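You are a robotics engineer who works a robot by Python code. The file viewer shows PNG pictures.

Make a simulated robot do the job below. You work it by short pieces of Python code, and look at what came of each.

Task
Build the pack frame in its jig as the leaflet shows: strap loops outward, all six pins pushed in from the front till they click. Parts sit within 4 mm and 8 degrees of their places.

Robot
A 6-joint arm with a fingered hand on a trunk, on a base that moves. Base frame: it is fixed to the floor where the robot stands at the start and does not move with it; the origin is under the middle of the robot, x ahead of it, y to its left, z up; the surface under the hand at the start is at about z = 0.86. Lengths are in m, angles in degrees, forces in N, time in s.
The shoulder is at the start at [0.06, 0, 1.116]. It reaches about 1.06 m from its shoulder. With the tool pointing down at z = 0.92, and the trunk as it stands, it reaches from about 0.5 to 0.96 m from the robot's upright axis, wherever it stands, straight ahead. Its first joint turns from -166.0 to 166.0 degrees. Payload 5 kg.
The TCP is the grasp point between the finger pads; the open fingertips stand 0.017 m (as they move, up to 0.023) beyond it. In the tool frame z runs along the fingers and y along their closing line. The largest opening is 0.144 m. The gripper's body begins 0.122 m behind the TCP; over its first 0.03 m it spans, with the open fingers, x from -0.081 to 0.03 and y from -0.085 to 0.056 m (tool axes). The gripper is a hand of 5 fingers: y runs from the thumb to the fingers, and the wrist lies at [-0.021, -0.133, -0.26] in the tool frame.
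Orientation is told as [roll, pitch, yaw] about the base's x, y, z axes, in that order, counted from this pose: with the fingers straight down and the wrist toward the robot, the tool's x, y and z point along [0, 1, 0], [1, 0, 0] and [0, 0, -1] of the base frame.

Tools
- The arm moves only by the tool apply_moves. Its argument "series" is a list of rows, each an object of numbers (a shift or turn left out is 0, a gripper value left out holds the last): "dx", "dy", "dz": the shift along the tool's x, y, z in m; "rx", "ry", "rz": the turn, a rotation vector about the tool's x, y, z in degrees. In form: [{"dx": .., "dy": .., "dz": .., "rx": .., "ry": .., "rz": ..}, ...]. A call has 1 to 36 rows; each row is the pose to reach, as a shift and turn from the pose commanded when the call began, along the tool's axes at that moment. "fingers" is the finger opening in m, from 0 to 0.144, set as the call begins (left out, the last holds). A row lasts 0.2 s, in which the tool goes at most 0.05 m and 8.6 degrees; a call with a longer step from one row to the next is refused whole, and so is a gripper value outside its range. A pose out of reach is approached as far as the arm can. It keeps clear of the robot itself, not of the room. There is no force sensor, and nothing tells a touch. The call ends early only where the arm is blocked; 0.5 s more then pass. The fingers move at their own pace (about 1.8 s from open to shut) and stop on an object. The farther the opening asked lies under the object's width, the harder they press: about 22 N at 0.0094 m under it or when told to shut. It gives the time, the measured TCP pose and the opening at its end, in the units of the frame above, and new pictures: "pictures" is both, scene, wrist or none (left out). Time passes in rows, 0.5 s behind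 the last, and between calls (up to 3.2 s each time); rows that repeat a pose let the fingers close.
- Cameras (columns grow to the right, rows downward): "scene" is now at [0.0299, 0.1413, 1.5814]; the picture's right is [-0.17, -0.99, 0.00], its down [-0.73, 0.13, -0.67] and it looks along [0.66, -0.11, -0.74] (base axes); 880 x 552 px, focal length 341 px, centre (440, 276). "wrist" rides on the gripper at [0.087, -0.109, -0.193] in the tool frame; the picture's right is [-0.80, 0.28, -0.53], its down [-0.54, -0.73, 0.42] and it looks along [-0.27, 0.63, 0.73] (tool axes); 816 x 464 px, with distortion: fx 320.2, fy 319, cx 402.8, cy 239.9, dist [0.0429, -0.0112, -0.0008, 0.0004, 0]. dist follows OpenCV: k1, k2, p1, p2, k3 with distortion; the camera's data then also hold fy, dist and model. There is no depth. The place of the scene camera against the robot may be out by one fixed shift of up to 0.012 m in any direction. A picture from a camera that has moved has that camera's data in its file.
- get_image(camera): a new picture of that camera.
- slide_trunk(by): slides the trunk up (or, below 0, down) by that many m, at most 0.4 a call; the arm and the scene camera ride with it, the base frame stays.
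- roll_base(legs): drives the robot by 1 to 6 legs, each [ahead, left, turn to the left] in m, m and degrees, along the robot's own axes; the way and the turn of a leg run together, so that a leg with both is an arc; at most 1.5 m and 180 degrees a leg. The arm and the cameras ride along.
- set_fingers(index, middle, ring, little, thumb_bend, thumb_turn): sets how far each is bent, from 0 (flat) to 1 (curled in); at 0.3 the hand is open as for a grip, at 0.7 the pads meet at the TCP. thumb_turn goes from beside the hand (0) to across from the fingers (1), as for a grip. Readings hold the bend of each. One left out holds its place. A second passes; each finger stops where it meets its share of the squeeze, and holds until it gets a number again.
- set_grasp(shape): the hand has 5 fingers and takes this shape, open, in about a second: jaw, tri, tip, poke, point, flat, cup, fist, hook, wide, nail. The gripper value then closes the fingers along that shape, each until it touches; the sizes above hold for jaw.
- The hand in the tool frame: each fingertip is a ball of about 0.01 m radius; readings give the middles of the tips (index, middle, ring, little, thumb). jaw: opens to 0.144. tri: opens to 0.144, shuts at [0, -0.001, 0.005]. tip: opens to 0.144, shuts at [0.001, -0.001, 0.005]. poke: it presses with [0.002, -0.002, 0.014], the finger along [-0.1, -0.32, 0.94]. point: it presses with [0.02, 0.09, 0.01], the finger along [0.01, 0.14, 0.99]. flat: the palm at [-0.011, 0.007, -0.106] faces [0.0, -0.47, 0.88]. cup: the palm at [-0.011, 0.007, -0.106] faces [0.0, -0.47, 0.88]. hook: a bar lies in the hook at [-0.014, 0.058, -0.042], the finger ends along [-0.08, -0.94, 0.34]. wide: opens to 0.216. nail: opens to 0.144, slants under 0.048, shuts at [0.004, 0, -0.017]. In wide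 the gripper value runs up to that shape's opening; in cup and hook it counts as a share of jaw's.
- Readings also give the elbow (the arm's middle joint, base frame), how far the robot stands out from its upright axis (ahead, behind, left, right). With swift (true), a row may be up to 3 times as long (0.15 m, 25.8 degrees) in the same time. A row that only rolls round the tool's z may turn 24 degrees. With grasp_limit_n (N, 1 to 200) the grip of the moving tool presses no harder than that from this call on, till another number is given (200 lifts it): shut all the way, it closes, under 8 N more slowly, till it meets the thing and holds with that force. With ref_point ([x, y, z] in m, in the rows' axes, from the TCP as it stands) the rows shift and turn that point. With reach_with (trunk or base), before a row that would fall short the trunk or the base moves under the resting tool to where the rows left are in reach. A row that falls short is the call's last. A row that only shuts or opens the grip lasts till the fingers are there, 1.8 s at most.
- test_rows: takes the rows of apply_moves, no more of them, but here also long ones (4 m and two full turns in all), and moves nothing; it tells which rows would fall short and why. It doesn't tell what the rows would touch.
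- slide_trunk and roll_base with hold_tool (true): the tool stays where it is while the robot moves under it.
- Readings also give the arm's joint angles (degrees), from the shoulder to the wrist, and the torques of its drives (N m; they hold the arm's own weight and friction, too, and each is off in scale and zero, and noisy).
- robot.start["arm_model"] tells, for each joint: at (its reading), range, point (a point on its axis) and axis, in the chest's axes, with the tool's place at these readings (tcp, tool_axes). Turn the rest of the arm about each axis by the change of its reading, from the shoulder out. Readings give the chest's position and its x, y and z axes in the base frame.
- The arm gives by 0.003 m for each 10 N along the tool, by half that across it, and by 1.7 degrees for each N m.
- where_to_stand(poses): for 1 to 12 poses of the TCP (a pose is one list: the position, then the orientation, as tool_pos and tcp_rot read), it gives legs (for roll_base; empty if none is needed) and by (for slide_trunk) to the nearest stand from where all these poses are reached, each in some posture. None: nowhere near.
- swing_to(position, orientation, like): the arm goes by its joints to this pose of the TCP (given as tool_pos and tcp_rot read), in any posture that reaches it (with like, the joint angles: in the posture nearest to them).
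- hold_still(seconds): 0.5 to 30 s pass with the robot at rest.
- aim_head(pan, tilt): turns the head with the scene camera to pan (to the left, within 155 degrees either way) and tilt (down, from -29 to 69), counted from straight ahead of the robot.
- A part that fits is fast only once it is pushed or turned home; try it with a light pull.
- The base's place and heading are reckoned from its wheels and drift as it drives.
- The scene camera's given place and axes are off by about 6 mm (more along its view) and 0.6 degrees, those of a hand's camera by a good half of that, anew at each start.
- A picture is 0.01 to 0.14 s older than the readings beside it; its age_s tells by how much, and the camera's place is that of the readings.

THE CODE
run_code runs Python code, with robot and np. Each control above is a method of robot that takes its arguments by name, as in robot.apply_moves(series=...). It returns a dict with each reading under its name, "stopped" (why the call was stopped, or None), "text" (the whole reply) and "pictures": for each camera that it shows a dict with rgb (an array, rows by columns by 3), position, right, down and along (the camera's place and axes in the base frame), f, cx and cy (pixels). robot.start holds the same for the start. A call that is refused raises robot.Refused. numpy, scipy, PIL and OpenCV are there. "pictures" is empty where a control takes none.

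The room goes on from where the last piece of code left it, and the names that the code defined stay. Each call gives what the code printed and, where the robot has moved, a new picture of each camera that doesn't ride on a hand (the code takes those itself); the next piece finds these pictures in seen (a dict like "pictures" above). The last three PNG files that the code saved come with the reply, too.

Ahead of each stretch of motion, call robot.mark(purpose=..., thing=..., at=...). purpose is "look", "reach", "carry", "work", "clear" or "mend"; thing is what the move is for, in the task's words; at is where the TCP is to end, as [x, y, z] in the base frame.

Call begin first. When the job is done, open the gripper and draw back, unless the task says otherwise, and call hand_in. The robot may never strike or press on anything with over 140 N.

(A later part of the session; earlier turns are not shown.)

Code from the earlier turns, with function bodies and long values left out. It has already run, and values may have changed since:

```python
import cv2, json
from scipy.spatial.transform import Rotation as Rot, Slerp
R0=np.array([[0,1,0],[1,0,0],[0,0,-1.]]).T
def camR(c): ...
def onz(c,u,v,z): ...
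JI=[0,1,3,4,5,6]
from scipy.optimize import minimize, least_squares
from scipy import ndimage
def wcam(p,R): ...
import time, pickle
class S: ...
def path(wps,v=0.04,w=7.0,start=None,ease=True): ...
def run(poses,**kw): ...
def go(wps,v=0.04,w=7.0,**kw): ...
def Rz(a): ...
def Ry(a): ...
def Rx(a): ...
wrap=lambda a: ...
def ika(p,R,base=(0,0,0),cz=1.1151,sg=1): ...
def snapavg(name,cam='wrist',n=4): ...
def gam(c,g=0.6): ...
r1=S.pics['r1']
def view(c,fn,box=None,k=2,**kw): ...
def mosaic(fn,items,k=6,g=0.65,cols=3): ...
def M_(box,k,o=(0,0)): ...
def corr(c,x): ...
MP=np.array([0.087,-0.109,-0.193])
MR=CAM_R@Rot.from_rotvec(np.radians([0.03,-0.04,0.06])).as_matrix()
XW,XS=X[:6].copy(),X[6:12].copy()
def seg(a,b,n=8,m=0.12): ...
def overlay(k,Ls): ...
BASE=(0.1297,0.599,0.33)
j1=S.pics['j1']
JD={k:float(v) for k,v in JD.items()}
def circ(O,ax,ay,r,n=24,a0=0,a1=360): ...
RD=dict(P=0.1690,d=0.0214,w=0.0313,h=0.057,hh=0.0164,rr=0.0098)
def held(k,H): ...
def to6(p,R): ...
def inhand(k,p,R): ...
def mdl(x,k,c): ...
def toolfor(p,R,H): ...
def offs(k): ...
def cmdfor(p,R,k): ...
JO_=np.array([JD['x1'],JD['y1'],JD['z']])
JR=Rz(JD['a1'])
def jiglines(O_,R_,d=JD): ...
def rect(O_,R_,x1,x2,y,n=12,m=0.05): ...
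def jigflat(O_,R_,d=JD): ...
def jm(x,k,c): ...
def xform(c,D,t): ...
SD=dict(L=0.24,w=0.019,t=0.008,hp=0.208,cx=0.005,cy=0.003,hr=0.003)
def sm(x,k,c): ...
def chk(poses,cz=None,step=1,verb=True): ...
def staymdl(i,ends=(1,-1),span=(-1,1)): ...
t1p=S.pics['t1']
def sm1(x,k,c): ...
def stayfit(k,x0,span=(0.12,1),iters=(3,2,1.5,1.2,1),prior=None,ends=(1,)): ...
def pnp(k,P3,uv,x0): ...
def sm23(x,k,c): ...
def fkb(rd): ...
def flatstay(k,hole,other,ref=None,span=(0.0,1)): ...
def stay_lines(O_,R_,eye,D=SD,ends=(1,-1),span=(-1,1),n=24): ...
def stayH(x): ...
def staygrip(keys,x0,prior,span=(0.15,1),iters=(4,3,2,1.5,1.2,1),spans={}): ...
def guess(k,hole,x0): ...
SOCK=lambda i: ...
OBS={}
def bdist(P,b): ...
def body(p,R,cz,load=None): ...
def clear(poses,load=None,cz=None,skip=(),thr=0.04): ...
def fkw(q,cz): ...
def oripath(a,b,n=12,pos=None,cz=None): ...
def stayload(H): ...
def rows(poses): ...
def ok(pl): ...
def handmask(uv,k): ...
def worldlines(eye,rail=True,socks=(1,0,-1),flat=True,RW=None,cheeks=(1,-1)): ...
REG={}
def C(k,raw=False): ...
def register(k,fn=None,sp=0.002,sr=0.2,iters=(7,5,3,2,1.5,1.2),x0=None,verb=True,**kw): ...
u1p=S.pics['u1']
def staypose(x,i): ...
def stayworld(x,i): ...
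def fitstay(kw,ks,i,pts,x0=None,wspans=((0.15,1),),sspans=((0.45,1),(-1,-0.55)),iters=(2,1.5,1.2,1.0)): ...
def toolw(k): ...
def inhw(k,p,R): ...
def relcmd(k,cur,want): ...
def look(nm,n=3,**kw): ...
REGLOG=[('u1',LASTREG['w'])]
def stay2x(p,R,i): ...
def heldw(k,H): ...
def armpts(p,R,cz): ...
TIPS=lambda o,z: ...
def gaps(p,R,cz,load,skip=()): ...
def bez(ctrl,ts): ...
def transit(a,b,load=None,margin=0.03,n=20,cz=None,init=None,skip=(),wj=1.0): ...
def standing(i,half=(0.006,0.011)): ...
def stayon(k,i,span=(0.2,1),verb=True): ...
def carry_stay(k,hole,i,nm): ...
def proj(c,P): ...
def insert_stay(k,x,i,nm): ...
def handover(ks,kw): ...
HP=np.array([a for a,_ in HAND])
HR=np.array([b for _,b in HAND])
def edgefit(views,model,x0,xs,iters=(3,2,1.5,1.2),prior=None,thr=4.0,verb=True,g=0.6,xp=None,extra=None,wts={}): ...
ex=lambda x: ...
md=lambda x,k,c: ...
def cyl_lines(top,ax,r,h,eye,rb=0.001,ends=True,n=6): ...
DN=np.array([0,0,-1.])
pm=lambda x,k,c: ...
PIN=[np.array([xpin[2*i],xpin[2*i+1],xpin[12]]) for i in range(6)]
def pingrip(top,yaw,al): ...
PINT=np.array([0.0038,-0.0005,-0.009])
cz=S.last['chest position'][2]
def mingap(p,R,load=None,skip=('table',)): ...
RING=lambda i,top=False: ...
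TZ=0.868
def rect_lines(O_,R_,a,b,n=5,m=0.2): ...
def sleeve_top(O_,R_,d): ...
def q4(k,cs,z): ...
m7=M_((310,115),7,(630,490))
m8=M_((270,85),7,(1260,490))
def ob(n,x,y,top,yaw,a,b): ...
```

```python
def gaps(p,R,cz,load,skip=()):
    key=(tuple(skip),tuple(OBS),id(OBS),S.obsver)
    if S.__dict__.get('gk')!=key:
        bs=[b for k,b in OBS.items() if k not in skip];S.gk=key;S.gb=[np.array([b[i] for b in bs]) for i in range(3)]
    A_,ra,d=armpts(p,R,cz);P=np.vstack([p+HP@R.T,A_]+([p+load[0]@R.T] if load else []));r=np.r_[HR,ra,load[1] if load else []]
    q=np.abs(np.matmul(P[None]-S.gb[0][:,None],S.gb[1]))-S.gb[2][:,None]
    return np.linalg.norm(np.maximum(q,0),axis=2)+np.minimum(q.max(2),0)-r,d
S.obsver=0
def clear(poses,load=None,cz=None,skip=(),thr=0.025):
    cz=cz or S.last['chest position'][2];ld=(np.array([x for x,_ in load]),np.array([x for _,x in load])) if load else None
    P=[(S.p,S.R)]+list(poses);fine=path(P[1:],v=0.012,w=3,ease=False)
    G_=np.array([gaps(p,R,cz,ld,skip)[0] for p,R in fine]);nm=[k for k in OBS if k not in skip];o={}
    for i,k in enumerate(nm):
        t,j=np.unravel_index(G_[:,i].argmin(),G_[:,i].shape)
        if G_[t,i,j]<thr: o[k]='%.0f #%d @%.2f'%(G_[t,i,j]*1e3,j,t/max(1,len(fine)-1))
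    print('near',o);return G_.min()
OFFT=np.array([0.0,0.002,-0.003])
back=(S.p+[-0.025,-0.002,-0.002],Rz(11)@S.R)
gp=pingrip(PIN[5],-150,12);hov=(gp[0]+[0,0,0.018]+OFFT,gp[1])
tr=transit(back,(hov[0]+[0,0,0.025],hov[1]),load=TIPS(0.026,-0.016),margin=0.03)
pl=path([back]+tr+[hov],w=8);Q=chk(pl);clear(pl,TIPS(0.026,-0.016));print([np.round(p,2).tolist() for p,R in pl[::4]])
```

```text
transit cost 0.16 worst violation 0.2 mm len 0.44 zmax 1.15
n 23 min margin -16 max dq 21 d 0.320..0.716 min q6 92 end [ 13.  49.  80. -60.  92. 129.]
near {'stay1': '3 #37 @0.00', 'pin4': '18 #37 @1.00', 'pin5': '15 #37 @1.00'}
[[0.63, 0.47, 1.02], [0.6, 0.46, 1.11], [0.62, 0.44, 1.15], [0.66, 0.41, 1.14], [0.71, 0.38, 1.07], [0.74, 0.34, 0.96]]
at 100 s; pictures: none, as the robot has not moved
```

```python
def transit(a,b,load=None,margin=0.03,n=20,cz=None,init=None,skip=(),wj=1.0,ups=(0.0,0.12,0.3)):
    cz=cz or S.last['chest position'][2];ld=(np.array([x for x,_ in load]),np.array([x for _,x in load])) if load else None
    og=[a[1]]+[R for _,R in oripath(a,b,n=24,cz=cz)];sl=Slerp(np.linspace(0,1,25),Rot.from_matrix(og));ts=np.linspace(0,1,n+1)
    ga,gb=gaps(*a,cz,ld,skip)[0],gaps(*b,cz,ld,skip)[0];da,db=ika(*a,BASE,cz)[1],ika(*b,BASE,cz)[1]
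    need=[np.minimum(margin,np.minimum(ga+0.3*t*t+0.03*t,gb+0.3*(1-t)**2+0.03*(1-t))-0.001) for t in ts]
    qa,qb=ika(*a,BASE,cz)[0],ika(*b,BASE,cz)[0];dmax=max(0.745,da,db);dmin=min(0.315,da,db)
    def mk(x):
        P=bez([a[0],x[0:3],x[3:6],x[6:9],b[0]],ts);u=np.clip(bez([[0],[x[9]],[x[10]],[1]],ts)[:,0],0,1)
        return P,(Rot.from_rotvec(4*(ts*(1-ts))[:,None]*x[11:14])*sl(u)).as_matrix(),u
    def f(x):
        P,Rs,u=mk(x);o=[np.diff(P,axis=0).ravel()*4,np.diff(P,2,axis=0).ravel()*10,np.diff(u)*1.5*wj,x[11:14]*0.35];pen=[];qp=qa
        for i in range(1,n):
            g_,d=gaps(P[i],Rs[i],cz,ld,skip);q=ika(P[i],Rs[i],BASE,cz)[0];q=qp+wrap(q-qp)
            pen+=[*(np.maximum(0,need[i]-g_).max(1)*60),max(0,d-dmax)*60,max(0,dmin-d)*60,max(0,abs(q[6])-max(160,abs(qa[6]),abs(qb[6])))*0.05,max(0,abs(q[4])-152)*0.05,max(0,q[5]-148)*0.05,max(0,min(18,qa[5],qb[5])-q[5])*0.05];qp=q
        return np.concatenate(o+[pen])
    best=None
    for up in(ups if init is None else [None]):
        x0=np.r_[np.concatenate([a[0]+t*(b[0]-a[0])+[0,0,up] for t in(.25,.5,.75)]) if init is None else np.ravel(init),1/3,2/3,0,0,0]
        r=least_squares(f,x0,x_scale=[.05]*9+[.2]*5,max_nfev=30,ftol=1e-3,bounds=([-2]*9+[0,0]+[-1.5]*3,[3]*9+[1,1]+[1.5]*3))
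        if best is None or r.cost<best.cost: best=r
    P,Rs,u=mk(best.x);print('transit cost %.2f viol %.1f mm len %.2f zmax %.2f'%(best.cost,best.fun[-(n-1)*(len(ga)+6):].max()/60*1e3,np.linalg.norm(np.diff(P,axis=0),axis=1).sum(),P[:,2].max()))
    return list(zip(P[1:],Rs[1:]))
print(np.round(Q[::3,JI]))
t0=time.time();tr=transit(back,(hov[0]+[0,0,0.025],hov[1]),load=TIPS(0.026,-0.016),margin=0.03);print(time.time()-t0)
pl=path([back]+tr+[hov],w=8);Q=chk(pl);clear(pl,TIPS(0.026,-0.016));print([np.round(p,2).tolist() for p,R in pl[::4]])
```

```text
[[ 54.  30. 143.  60. 104.  64.]
 [ 59.  22. 129.  27. 115.  79.]
 [ 53.  22. 108.   1. 134.  83.]
 [ 44.  30.  86. -29. 155.  75.]
 [ 34.  40.  65. -69. 180.  53.]
 [ 25.  47.  55. -76. 168.  63.]
 [ 17.  48.  62. -62. 129.  96.]
 [ 13.  47.  80. -61.  94. 128.]]
transit cost 0.14 viol 0.2 mm len 0.39 zmax 1.13
20.160127878189087
n 22 min margin 16 max dq 14 d 0.321..0.708 min q6 92 end [ 13.  49.  80. -60.  92. 129.]
near {'stay1': '3 #37 @0.00', 'pin4': '18 #37 @1.00', 'pin5': '15 #37 @1.00'}
[[0.63, 0.47, 1.02], [0.6, 0.46, 1.09], [0.62, 0.44, 1.12], [0.66, 0.4, 1.11], [0.71, 0.37, 1.05], [0.73, 0.33, 0.92]]
at 100 s; pictures: none, as the robot has not moved
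```

```python
if ok(pl):
    robot.mark(purpose='clear',thing='stay',at=back[0].tolist())
    run([(S.p,S.R)],fingers=0.028)
    robot.mark(purpose='reach',thing='pin',at=gp[0].tolist())
    pl=path([back]+tr+[hov],w=8);r=run(pl,fingers=0.024);print(r['fingertips'][::4])
    c=snapavg('p1',n=3)
    Ls=sum([cyl_lines(P_,DN,0.0063,0.0103,C('p1')['position']) for P_ in PIN],[])
    view(gam(c,0.7),'a.png',(100,100,700,464),2.6,grid=50,**overlay('p1',Ls+worldlines(C('p1')['position'])))
```

```text
t 101.4 stop None pos [0.6427 0.4654 1.0274] rpy [-87.4, 2.8, 81.7] err mm [ 0.3 -3.5  3.7] deg [ 0.19  0.21 -0.08] open 0.0287 q [52.4, 27.8, 0.0, 145.5, 66.8, 102.8, 63.9] tq [-1.48, -19.03, -0.27, -5.96, 0.01, 3.58, -0.02]
t 106.4 stop None pos [0.7348 0.3289 0.9075] rpy [12.0, 0.0, -150.1] err mm [ 1.  -2.2  3.1] deg [ 0.   0.  -0.1] open 0.0231 q [13.1, 48.0, 0.0, 80.2, -60.2, 91.9, 128.8] tq [-0.76, -33.67, -0.24, -13.59, -2.0, 1.18, -0.27]
[[0.0046, 0.0223, -0.0146], [0.0029, -0.0237, -0.018]]
at 106 s; pictures: scene, a.png
```

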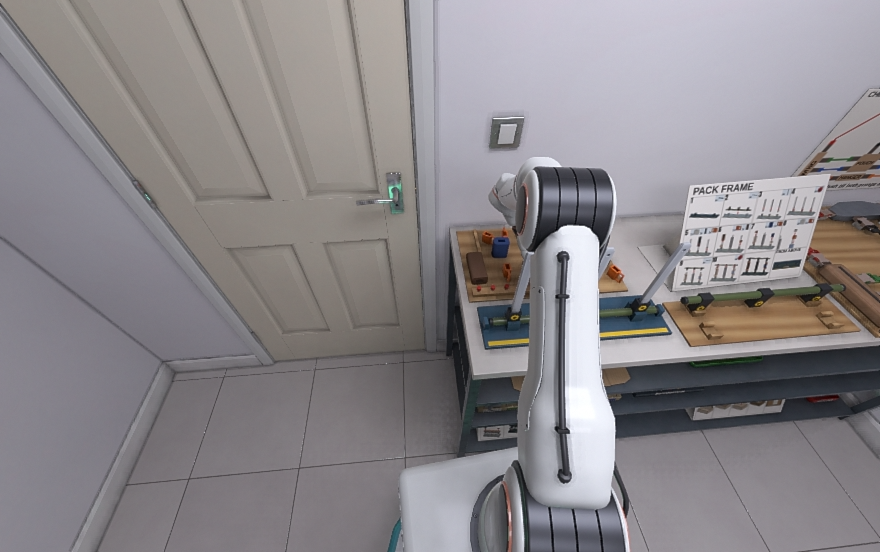

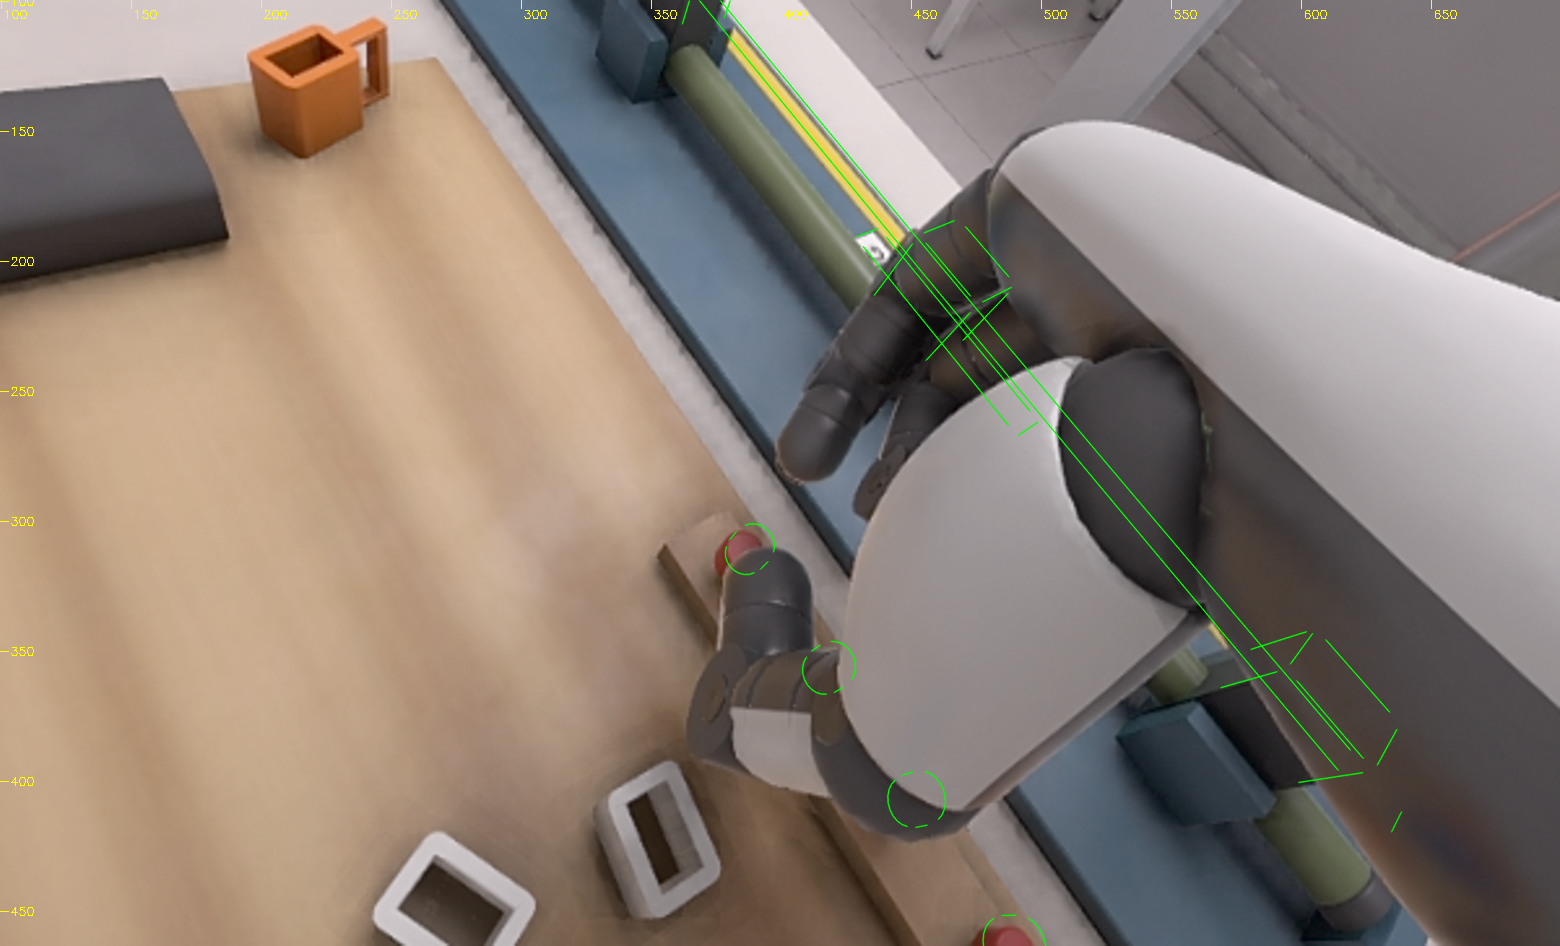

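```python
HM=np.zeros((464,816),np.uint8)
cv2.fillPoly(HM,[np.array([(397,275),(408,248),(448,190),(480,165),(500,147),(540,147),(816,275),(816,464),(650,464),(562,335),(470,418),(440,421),(415,405),(362,392),(364,365),(377,348),(377,320),(392,309),(411,320),(411,349),(424,349),(428,300),(436,260),(415,286),(400,285)],np.int32)],1)
HM=cv2.dilate(HM,np.ones((3,3),np.uint8))
def unmasked(c,Ls,M=None):
    M=HM if M is None else M;out=[]
    for l in Ls:
        uv=np.round(proj(c,l)).astype(int);ins=(uv[:,0]>1)&(uv[:,0]<814)&(uv[:,1]>1)&(uv[:,1]<462);ins[ins]&=M[uv[ins,1],uv[ins,0]]==0
        out.append(ins)
    return out
def applymask(Ls,ms): return [l[m] for l,m in zip(Ls,ms) if m.sum()>=2]
def backlines(eye,pins=()):
    d=JD;e=JR.T@(eye-JO_);Ls=rect(JO_,JR,d['sx1'],d['sx2'],d['sy'],30)[:1]+rect(JO_,JR,d['lx1'],d['lx2'],d['ly'])[1:2]
    for sy in(1,-1):
        V=[JO_+JR@[d['xo'],sy*d['P']+a*d['wy'],b*d['h']] for a,b in((1,0),(1,1),(-1,1),(-1,0))];Ls+=[seg(V[i],V[(i+1)%4],10) for i in range(4)]
        V=[JO_+JR@[d['xs'],sy*a,b*d['hs']] for a,b in((d['yi'],0),(d['yi'],0.85),(d['yo'],1),(d['yo'],0))];Ls+=[seg(V[0],V[1]),seg(V[2],V[3]),seg(V[3],V[0])]
    Ls+=worldlines(eye,flat=False,cheeks=())
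    for i in pins: Ls+=cyl_lines(PIN[i],DN,0.0063,0.0103,eye)
    return Ls
def regback(k,pins,x0=None,**kw):
    REG.pop(k,None);c=C(k)
    if x0 is not None: c=xform(c,np.eye(3),np.array(x0[:3]))
    Ls=backlines(c['position'],pins);Ls=applymask(Ls,unmasked(c,Ls));x=register(k,fn=lambda e:Ls,sp=0.003,sr=0.15,x0=x0,**kw);return x,Ls
x,Ls=regback('p1',range(6));h=inhw('p1',PIN[5],np.eye(3))[0];print(h)
p1p=S.pics['p1'];ov=overlay('p1',Ls)
mosaic('a.png',[(p1p,(355,285,415,345),ov),(p1p,(290,60,400,150),ov),(p1p,(465,355,600,464),ov)],k=4.6,g=0.6)
```

```text
n 181 / 226 inl 0.76 med 0.24  x [-0.0032  0.0006  0.0008 -0.0796  0.0497  0.0092]  sd [0.0005 0.0005 0.0005 0.0875 0.123  0.0547]
[ 0.001  -0.0015  0.0106]
at 106 s; pictures: a.png
```

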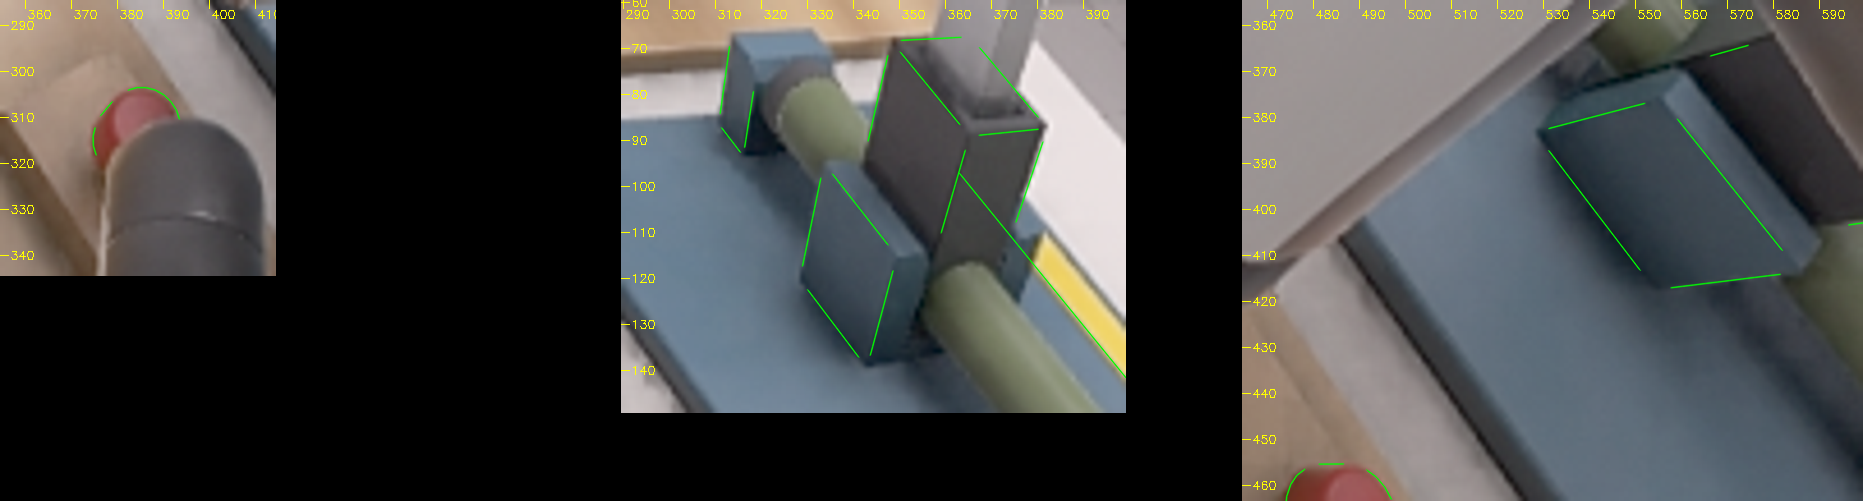

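```python
ET=np.array([-0.0003,0.0003,0.0006])
def toolw(k):
    c=C(k);c0=corr(dict(position=np.zeros(3),right=MR[:,0],down=MR[:,1],along=MR[:,2]),XW);R=camR(c)@camR(c0).T;return c['position']-R@(MP+c0['position']+ET),R
def pickpin(k,i,nm,lift=0.035):
    h=inhw(k,PIN[i],np.eye(3))[0];d=toolw(k)[1]@(h-PINT);p0=S.p.copy();print('move',d)
    run([(p0+d*[1,1,f],S.R) for f in(0.25,0.6,0.88,1.0)])
    snapavg(nm+'a',n=2)
    r=run([(S.p,S.R)],fingers=0.0,grasp_limit_n=6);print(r['fingertips'][::4])
    snapavg(nm+'b',n=2)
pickpin('p1',5,'p2')
mosaic('a.png',[(S.pics['p2a'],(360,260,440,340)),(S.pics['p2b'],(360,260,440,340))],k=7,g=0.6)
```

```text
move [ 0.0011 -0.0007 -0.0204]
t 107.7 stop None pos [0.7362 0.3283 0.8872] rpy [12.0, 0.0, -150.1] err mm [ 1.2 -2.2  3.2] deg [ 0.   0.  -0.1] open 0.0231 q [13.1, 50.3, 0.0, 79.4, -59.7, 90.2, 130.4] tq [-1.68, -34.29, -0.47, -12.36, -1.98, 1.14, -0.22]
t 109.2 stop None pos [0.7361 0.3283 0.8873] rpy [11.9, 0.0, -150.1] err mm [ 1.1 -2.2  3.3] deg [ 0.09  0.05 -0.1 ] open 0.0028 q [13.1, 50.3, 0.0, 79.5, -59.7, 90.2, 130.4] tq [-1.36, -34.71, 0.03, -13.49, -2.03, 1.21, -0.21]
[[0.0043, 0.01, -0.0152], [0.0035, -0.0169, -0.017]]
at 109 s; pictures: scene, a.png
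```

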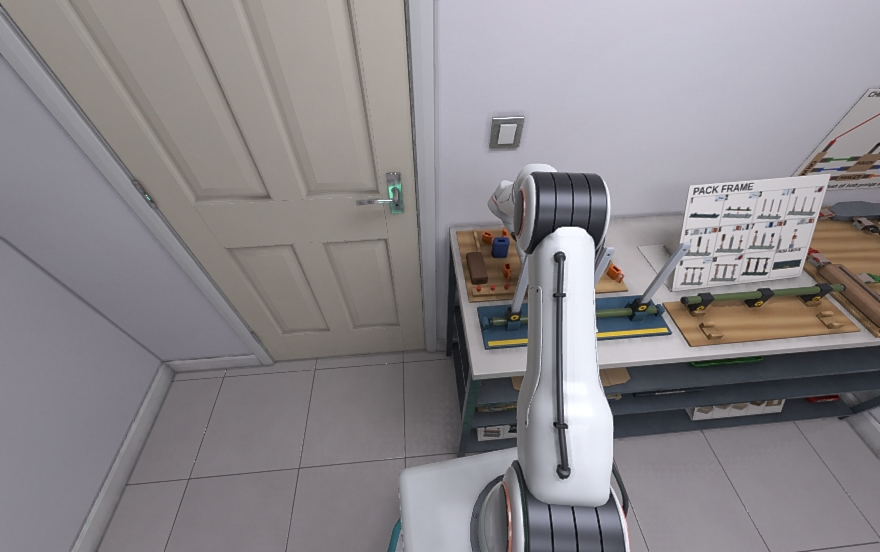

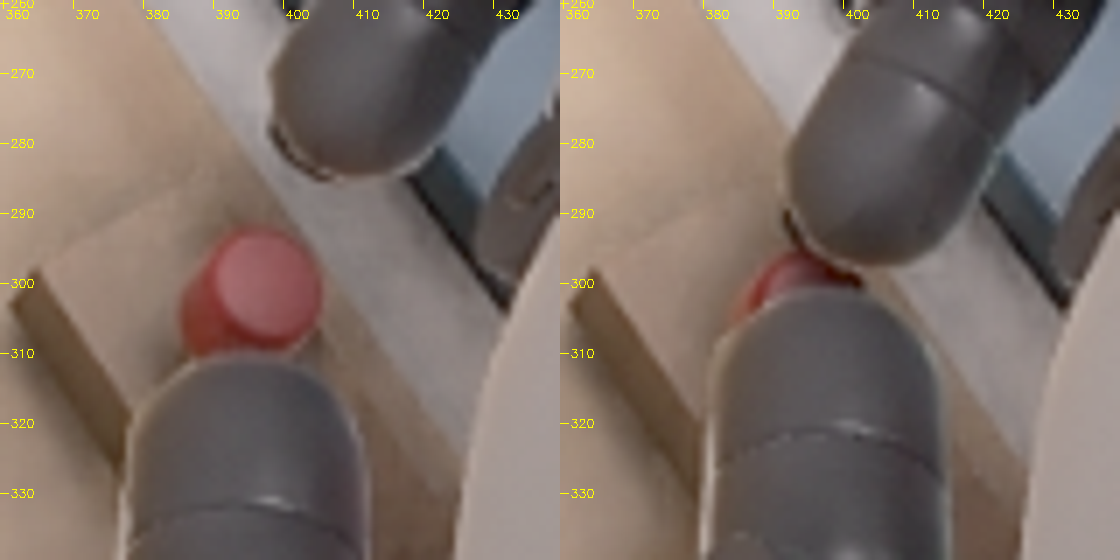

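```python
robot.mark(purpose='carry',thing='pin',at=(RING(-1)-JR[:,0]*0.04).tolist())
p0=S.p+S.R@[0,-0.001,0]*0
r=run([(p0+[0,0,d],S.R) for d in(0.003,0.009,0.017,0.027,0.036)],fingers=0.0,grasp_limit_n=10);print(r['fingertips'][::4])
c=snapavg('p3',n=3)
def pin_lines(top,ax,eye,Ls=0.021):
    return cyl_lines(top,ax,0.0062,0.0102,eye)+cyl_lines(top+ax*0.0102,ax,0.003,Ls,eye,rb=0)
PAX=lambda al:np.array([-np.sin(np.radians(al)),0,np.cos(np.radians(al))])
p_,R_=toolw('p3');Ls=pin_lines(p_+R_@[0.0038,-0.003,-0.008],R_@PAX(12),C('p3')['position'])
mosaic('a.png',[(S.pics['p2b'],(360,270,430,340)),(c,(360,270,430,340)),(c,(360,270,430,340),overlay('p3',Ls))],k=8,g=0.6)
```

```text
t 110.6 stop None pos [0.7362 0.3271 0.9234] rpy [11.9, 0.1, -150.0] err mm [ 1.2 -3.4  3.4] deg [ 0.14 -0.04  0.  ] open 0.0017 q [13.1, 47.0, 0.0, 79.6, -60.6, 93.7, 127.1] tq [-1.22, -33.25, -0.08, -14.06, -2.18, 1.25, -0.16]
[[0.0043, 0.01, -0.0152], [0.0027, -0.0164, -0.0173]]
at 111 s; pictures: scene, a.png
```

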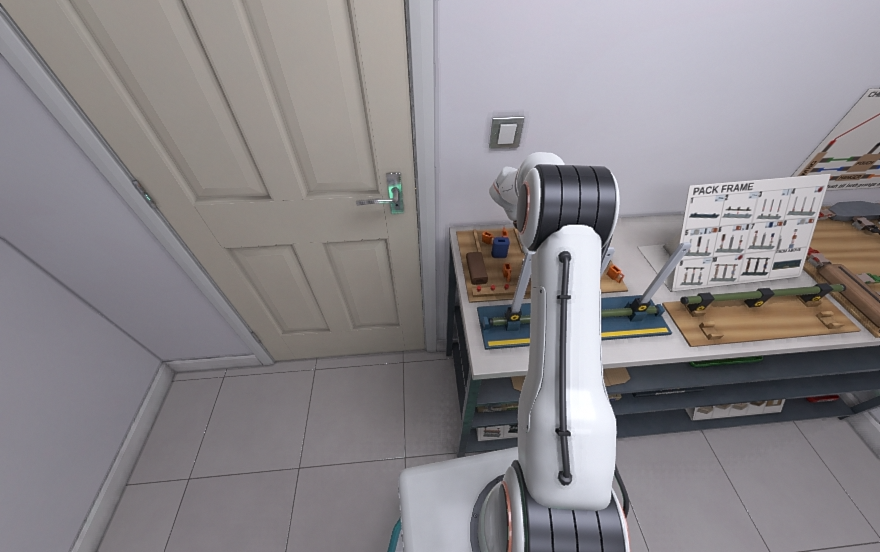

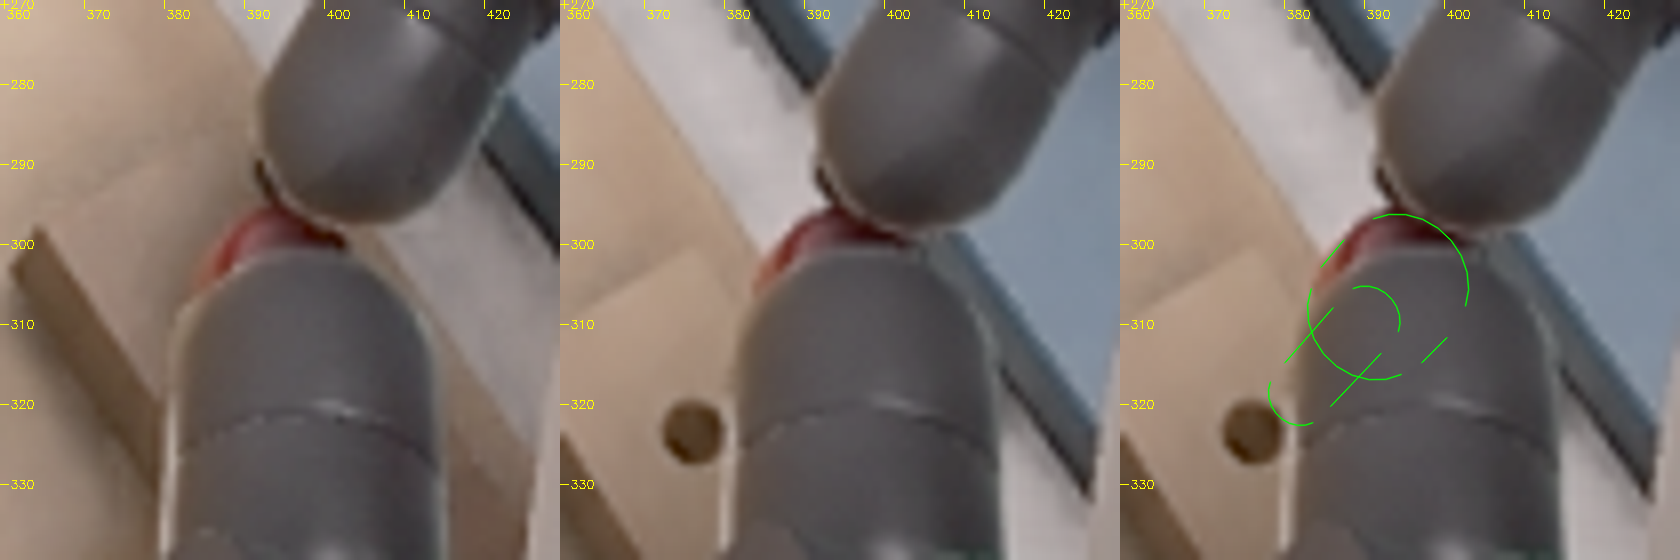

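```python
OBS.pop('pin5');S.obsver+=1
def pinH(top,ax):
    """pin frame: z along the pin toward its tip, origin at the head's top, x toward the tool's x"""
    z=np.array(ax)/np.linalg.norm(ax);x=np.array([1.,0,0]);x-=z*(x@z);x/=np.linalg.norm(x);return np.array(top),np.array([x,np.cross(z,x),z]).T
PINR=JR@np.array([[0,0,-1],[0,1,0],[1,0,0]]).T
PL=0.031
HPn=pinH([0.0038,-0.003,-0.008],PAX(12))
def pinload(H): return TIPS(0.008,-0.016)+[(H[0]+H[1][:,2]*s,0.006) for s in(0.005,0.015,0.027)]
OFFU=np.array([0.002,0.000,0.003])
def prepin(i,H,gap,top=False): p,R=toolfor(RING(i,top)-JR[:,0]*(PL+gap),PINR,H);return p-OFFU,R
pre=prepin(-1,HPn,0.012);far=prepin(-1,HPn,0.035);far=(far[0]+[0,0,0.02],far[1])
tr=transit((S.p,S.R),far,load=pinload(HPn),margin=0.03,ups=(0.05,0.25))
pl=path(tr+[pre],w=8);Q=chk(pl);mg=clear(pl,pinload(HPn));print([np.round(p,2).tolist() for p,R in pl[::4]])
```

```text
transit cost 0.25 viol 0.5 mm len 0.58 zmax 1.15
n 22 min margin 18 max dq 10 d 0.565..0.744 min q6 98 end [ 79.  61.  85.  28. 115.  90.]
near {'stay-1': '24 #40 @1.00', 'tube': '15 #40 @1.00', 'sock-1': '12 #40 @1.00', 'cheek-1': '6 #40 @1.00'}
[[0.74, 0.32, 0.93], [0.73, 0.24, 1.04], [0.68, 0.21, 1.12], [0.6, 0.2, 1.14], [0.54, 0.18, 1.07], [0.55, 0.14, 0.93]]
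at 111 s; pictures: none, as the robot has not moved
```

```python
if ok(pl):
    r=run(pl);print(r['fingertips'][::4])
    def wl(eye,k):
        Ls=worldlines(eye);return applymask(Ls,unmasked(C(k),Ls))
    def look(nm,n=3,ns=6):
        snapavg(nm,n=n);snapavg('s'+nm,'scene',n=ns)
        xw=register(nm,fn=lambda e:wl(e,nm),x0=np.array([0.0015,0.0024,0.0003,0,0,0]),sp=0.003,sr=0.15,iters=(5,3,2,1.5,1.2))
        register('s'+nm,sp=0.002,sr=0.1,iters=(2,1.5,1.2,1),verb=False);REGLOG.append((nm,xw))
    look('p4')
    def pinview(k,H,i,top=False,g=0.6):
        p,R=heldw(k,H);tip=p+R[:,2]*PL;print('tip vs ring (back,left,up) mm',np.round(JR.T@(tip-RING(i,top))*1e3,1),'axis',JR.T@R[:,2])
        u,v=proj(C('s'+k),tip)[0];bs=(u-18,v-16,u+18,v+16);Ls=pin_lines(p,R[:,2],C('s'+k)['position'])
        mosaic('a.png',[(S.pics['s'+k],bs),(S.pics['s'+k],bs,overlay('s'+k,Ls+worldlines(C('s'+k)['position'])))],k=20,g=g)
        Ls=pin_lines(p,R[:,2],C(k)['position'])+[circ(RING(i,top),JR[:,1],JR[:,2],0.004)]
        mosaic('b.png',[(S.pics[k],(335,275,425,355)),(S.pics[k],(335,275,425,355),overlay(k,Ls+worldlines(C(k)['position'])))],k=8,g=g)
    pinview('p4',HPn,-1)
```

```text
t 116.1 stop None pos [0.562  0.1348 0.9216] rpy [-77.8, 0.3, 85.4] err mm [-0.4 -0.6  4.9] deg [-0.28  0.22 -0.04] open 0.0017 q [79.4, 60.2, 0.0, 86.0, 28.3, 114.6, 90.3] tq [-1.05, -32.76, 0.38, -10.14, 1.41, 3.81, 0.03]
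[[0.0043, 0.01, -0.0152], [0.0027, -0.0164, -0.0173]]
n 277 / 318 inl 0.72 med 0.24  x [ 0.0008  0.0024  0.001   0.1582 -0.0331 -0.1268]  sd [0.0009 0.0003 0.0005 0.0452 0.1366 0.1029]
tip vs ring (back,left,up) mm [-15.5   0.5   1.3] axis [ 1.     -0.0025 -0.0051]
at 116 s; pictures: scene, a.png, b.png
```

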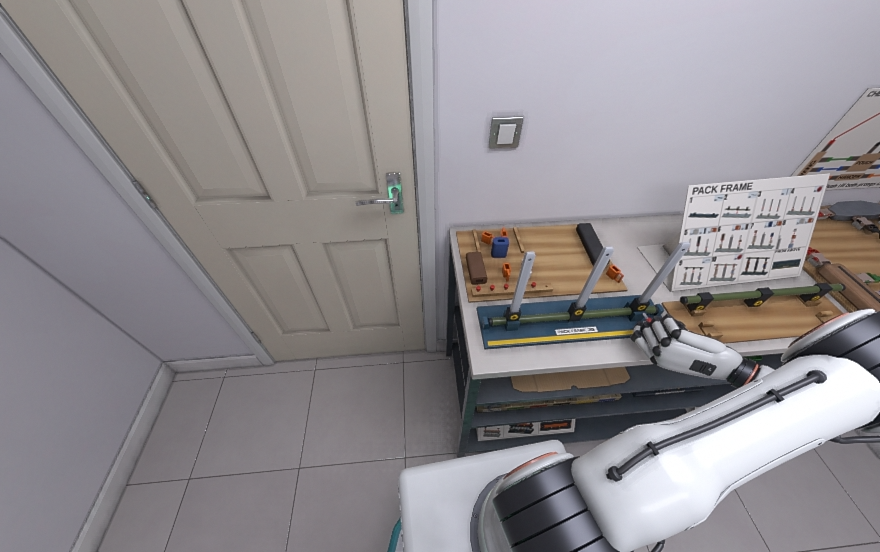

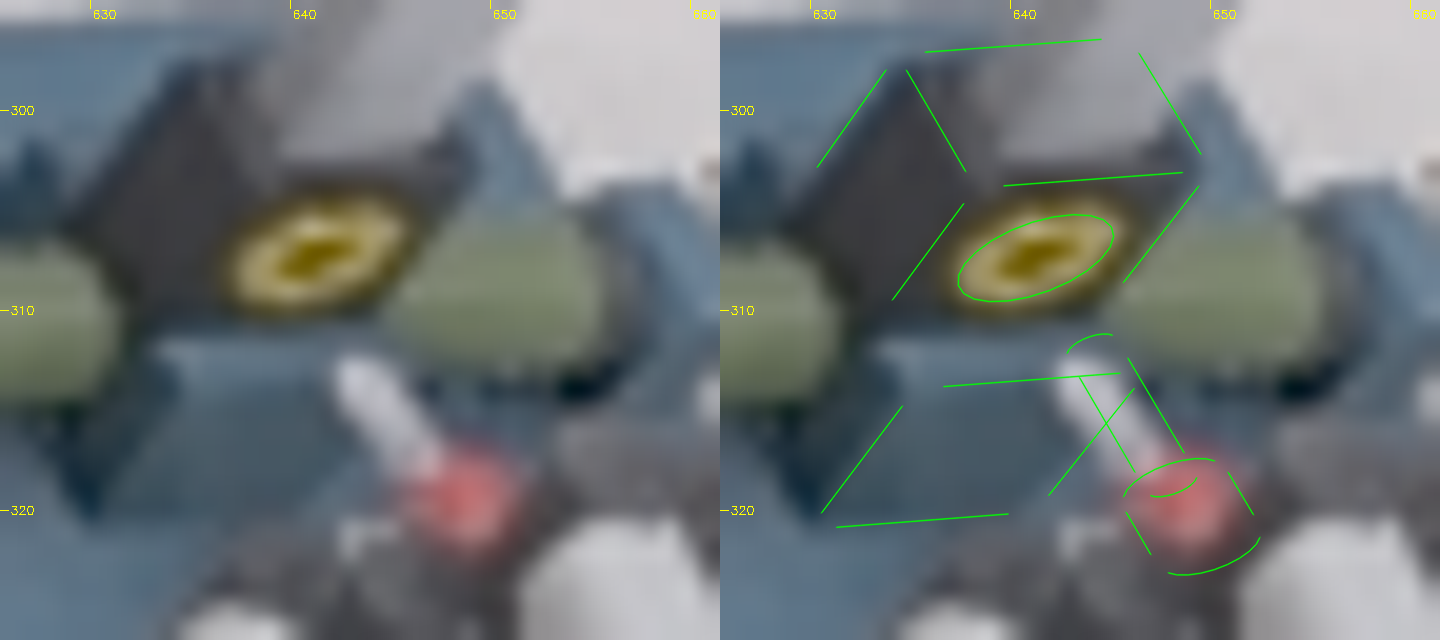

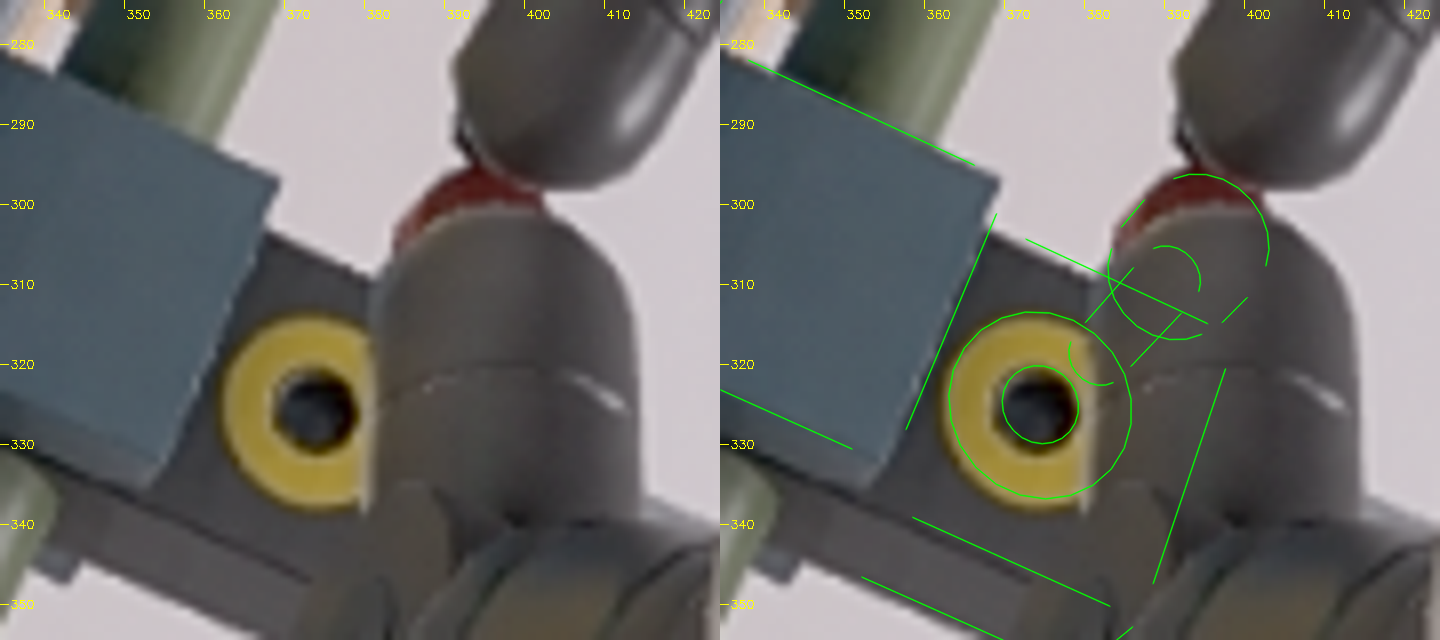

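```python
def ringshift(k,i,top=False):
    """nudges camera k so that the target ring itself fits"""
    c=C(k);O_=RING(i,top)-JR[:,0]*0.0003;L0=[circ(O_,JR[:,1],JR[:,2],RD['rr'],40)]
    ms=unmasked(c,L0) if 'dist' in c else [np.ones(40,bool)]
    md=lambda x,k_,c_:applymask([circ(O_+JR@[0,x[0],x[1]],JR[:,1],JR[:,2],x[2],40)],ms)
    x=edgefit([k],md,[0,0,RD['rr']],[.001]*3,iters=(2,1.5,1.2),prior=[.002,.002,.0005],g=0.9,verb=False);print(k,'ring off',np.round(x*1e3,2))
    D,t=REG[k];REG[k]=(D,t-JR@[0,x[0],x[1]])
def shaftobs(k,top,ax,a=0.014,b=0.027):
    c=C(k);im=c['rgb'].astype(float).min(2);uv=proj(c,[top+ax*s for s in np.linspace(a,b,7)]);t=uv[-1]-uv[0];t/=np.linalg.norm(t);nn=np.array([-t[1],t[0]]);o=np.arange(-3.5,3.51,0.1);pts=[]
    for q in uv:
        P_=q+o[:,None]*nn;v=ndimage.map_coordinates(im,[P_[:,1],P_[:,0]],order=3);j=v.argmax();lo,hi=v[:j+1].min(),v[j:].min()
        l=j
        while l>0 and v[l]>(v[j]+lo)/2: l-=1
        h=j
        while h<len(o)-1 and v[h]>(v[j]+hi)/2: h+=1
        pts.append(np.r_[q+nn*(o[l]+o[h])/2,o[h]-o[l],v[j]])
    pts=np.array(pts);m=pts[:,:2].mean(0);s=np.arange(0,8,0.1);d=pts[-1,:2]-pts[0,:2];d/=np.linalg.norm(d);P_=m+s[:,None]*d
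    v=ndimage.map_coordinates(im,[P_[:,1],P_[:,0]],order=3);j=np.argmax(v<(v[:20].max()+v.min())/2);return pts,P_[j]
ringshift('p4',-1);ringshift('sp4',-1)
p,R=heldw('p4',HPn);pts,tipuv=shaftobs('sp4',p,R[:,2]);print(np.round(pts,2),tipuv)
def fitpin(k,i,H0,pts,tipuv,L0=0.0308,sL=0.001,top=False):
    tp_,tR_=toolw(k);cw,cs_=C(k),C('s'+k);ft=np.array(S.pics[k]['rd']['fingertips']);yc=(ft[0,1]+ft[4,1])/2+0.0003
    def mk(x): ax=np.array([np.tan(np.radians(x[3])),np.tan(np.radians(x[4])),1]);ax/=np.linalg.norm(ax);return x[:3],ax
    a0=H0[1][:,2];x0=np.r_[H0[0][0],yc,H0[0][2],np.degrees(np.arctan(a0[:2]/a0[2])),L0]
    def hl(x): t,a=mk(x);return cyl_lines(tp_+tR_@t,tR_@a,0.0062,0.0102,cw['position'],n=8)
    def dense(x): return [np.vstack([np.linspace(l[j],l[j+1],3)[:2] for j in range(len(l)-1)]) for l in hl(x)]
    M=np.ones((464,816),np.uint8);rgb=cw['rgb'].astype(float);red=(rgb[...,0]>1.45*rgb[...,1])&(rgb[...,0]>1.45*rgb[...,2]);M[cv2.dilate(red.astype(np.uint8),np.ones((4,4),np.uint8))>0]=0
    fs=[proj(cw,tp_+tR_@f)[0] for f in ft[[0,4]]]
    for f,r_ in zip(fs,(13.6,17.5)): cv2.circle(M,(int(round(f[0])),int(round(f[1]))),int(r_),1,-1)
    ms=unmasked(cw,dense(x0),M)
    def ex(x):
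        t,a=mk(x);T,A_=tp_+tR_@t,tR_@a;u=proj(cs_,[T+A_*0.012,T+A_*0.028,T+A_*x[5]]);d=u[1]-u[0];d/=np.linalg.norm(d)
        return np.r_[((pts[:,:2]-u[0])@[-d[1],d[0]])/0.25,[] if tipuv is None else ((tipuv-u[2])@d-0.3)/0.35]
    x=edgefit([k],lambda x,k_,c_:applymask(dense(x),ms),x0,[.001]*3+[.5,.5,.001],iters=(1.5,1.2,1.0),prior=[.001,.0006,.001,4,5,sL],extra=ex,g=0.6,thr=3);print('scene res',np.round(ex(x),1))
    return pinH(*mk(x)),x[5]
HP1,L1=fitpin('p4',-1,HPn,pts[:-1],tipuv)
PL=L1;pinview('p4',HP1,-1)
```

```text
p4 ring off [-0.88 -0.15  9.54]
sp4 ring off [-0.07  0.3   9.68]
[[646.69 317.6    2.6  123.24]
 [646.11 316.99   3.2  117.88]
 [645.69 316.29   2.8  129.16]
 [645.24 315.62   2.7  139.5 ]
 [644.74 314.97   2.7  149.34]
 [644.24 314.32   2.9  149.47]
 [643.66 313.73   2.7  155.87]] [642.6069 312.3387]
n 27 / 27 inl 0.93 med 0.12  x [  0.0038  -0.0026  -0.0086 -10.5548   4.2937   0.0307]  sd [0.0004 0.0004 0.0006 2.6526 2.3559 0.0008]
scene res [ 0.2 -0.3 -0.   0.  -0.1 -0.2 -0.1]
tip vs ring (back,left,up) mm [-16.5   4.1   0.8] axis [ 0.997   0.071  -0.0306]
at 116 s; pictures: a.png, b.png
```

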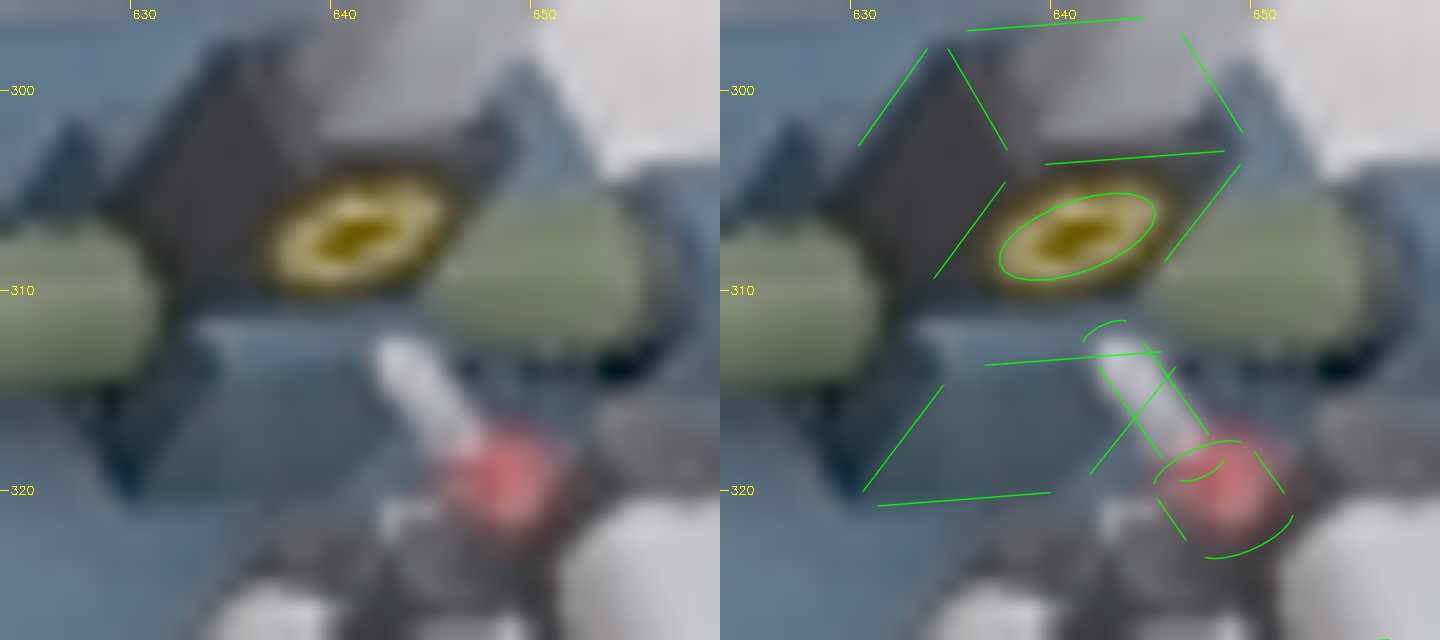

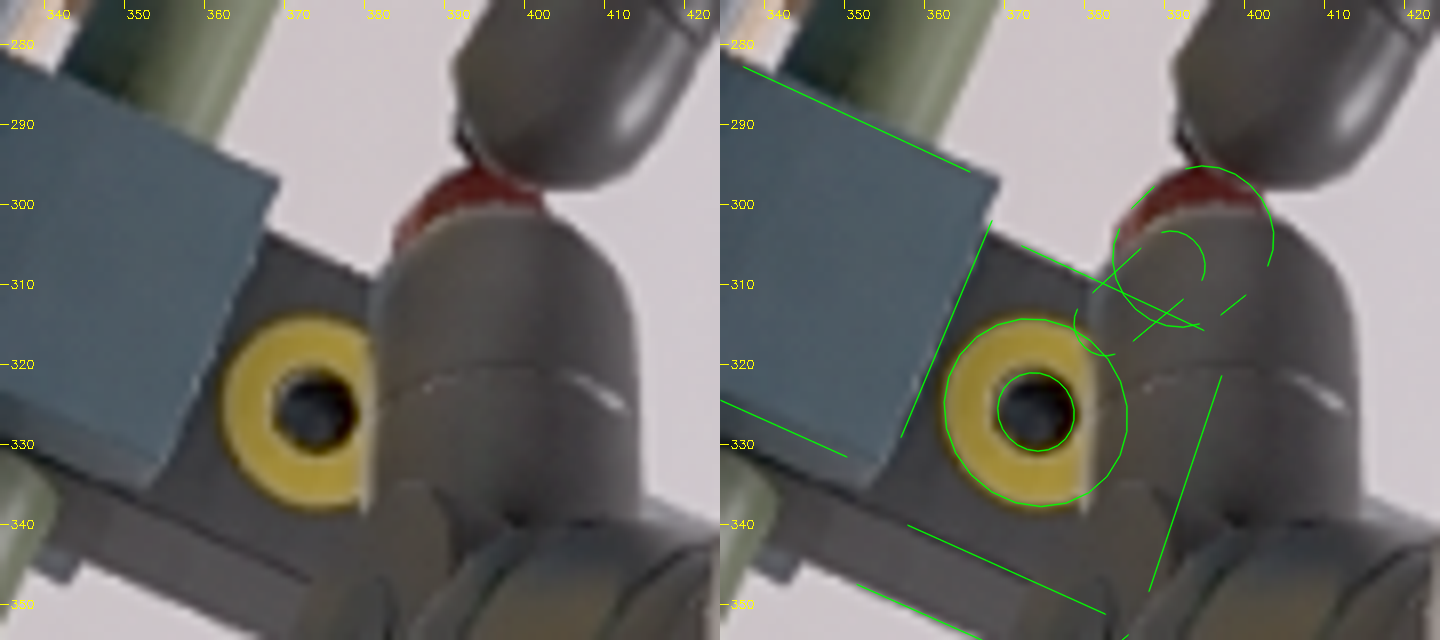

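```python
def pincmd(k,H,i,gap,top=False,dy=0,dz=0):
    p,R=heldw(k,H);z=JR[:,0];v=np.cross(R[:,2],z);D=Rot.from_rotvec(v/np.linalg.norm(v)*np.arcsin(np.linalg.norm(v))).as_matrix()
    return relcmd(k,(p,R),(RING(i,top)-z*(PL+gap)+JR@[0,dy,dz],D@R))
cm=pincmd('p4',HP1,-1,0.004)
go([cm],v=0.006)
look('p5');ringshift('p5',-1);ringshift('sp5',-1)
p,R=heldw('p5',HP1);pts,tipuv=shaftobs('sp5',p,R[:,2],b=0.022);print(np.round(pts[[0,3,6]],2),tipuv)
pinview('p5',HP1,-1)
```

```text
t 117.2 stop None pos [0.5756 0.131  0.9195] rpy [-79.6, 0.1, 81.3] err mm [ 1.  -0.9  4.2] deg [-0.14  0.17 -0.07] open 0.0017 q [78.8, 60.1, 0.0, 88.3, 34.5, 111.9, 89.6] tq [-1.12, -33.78, 0.16, -9.87, 1.41, 3.69, -0.09]
n 273 / 328 inl 0.86 med 0.16  x [ 0.0024  0.0037  0.0023 -0.0647  0.014   0.0362]  sd [0.0009 0.0004 0.0005 0.0379 0.1318 0.0988]
p5 ring off [-0.19  0.71  9.55]
sp5 ring off [0.02 0.43 9.66]
[[645.58 312.9    2.4  103.43]
 [644.83 311.62   2.   101.38]
 [646.07 309.18   1.2   73.01]] [645.2836 309.9793]
tip vs ring (back,left,up) mm [-2.1 -1.1  0.3] axis [1.     0.0006 0.0028]
at 117 s; pictures: scene, a.png, b.png
```

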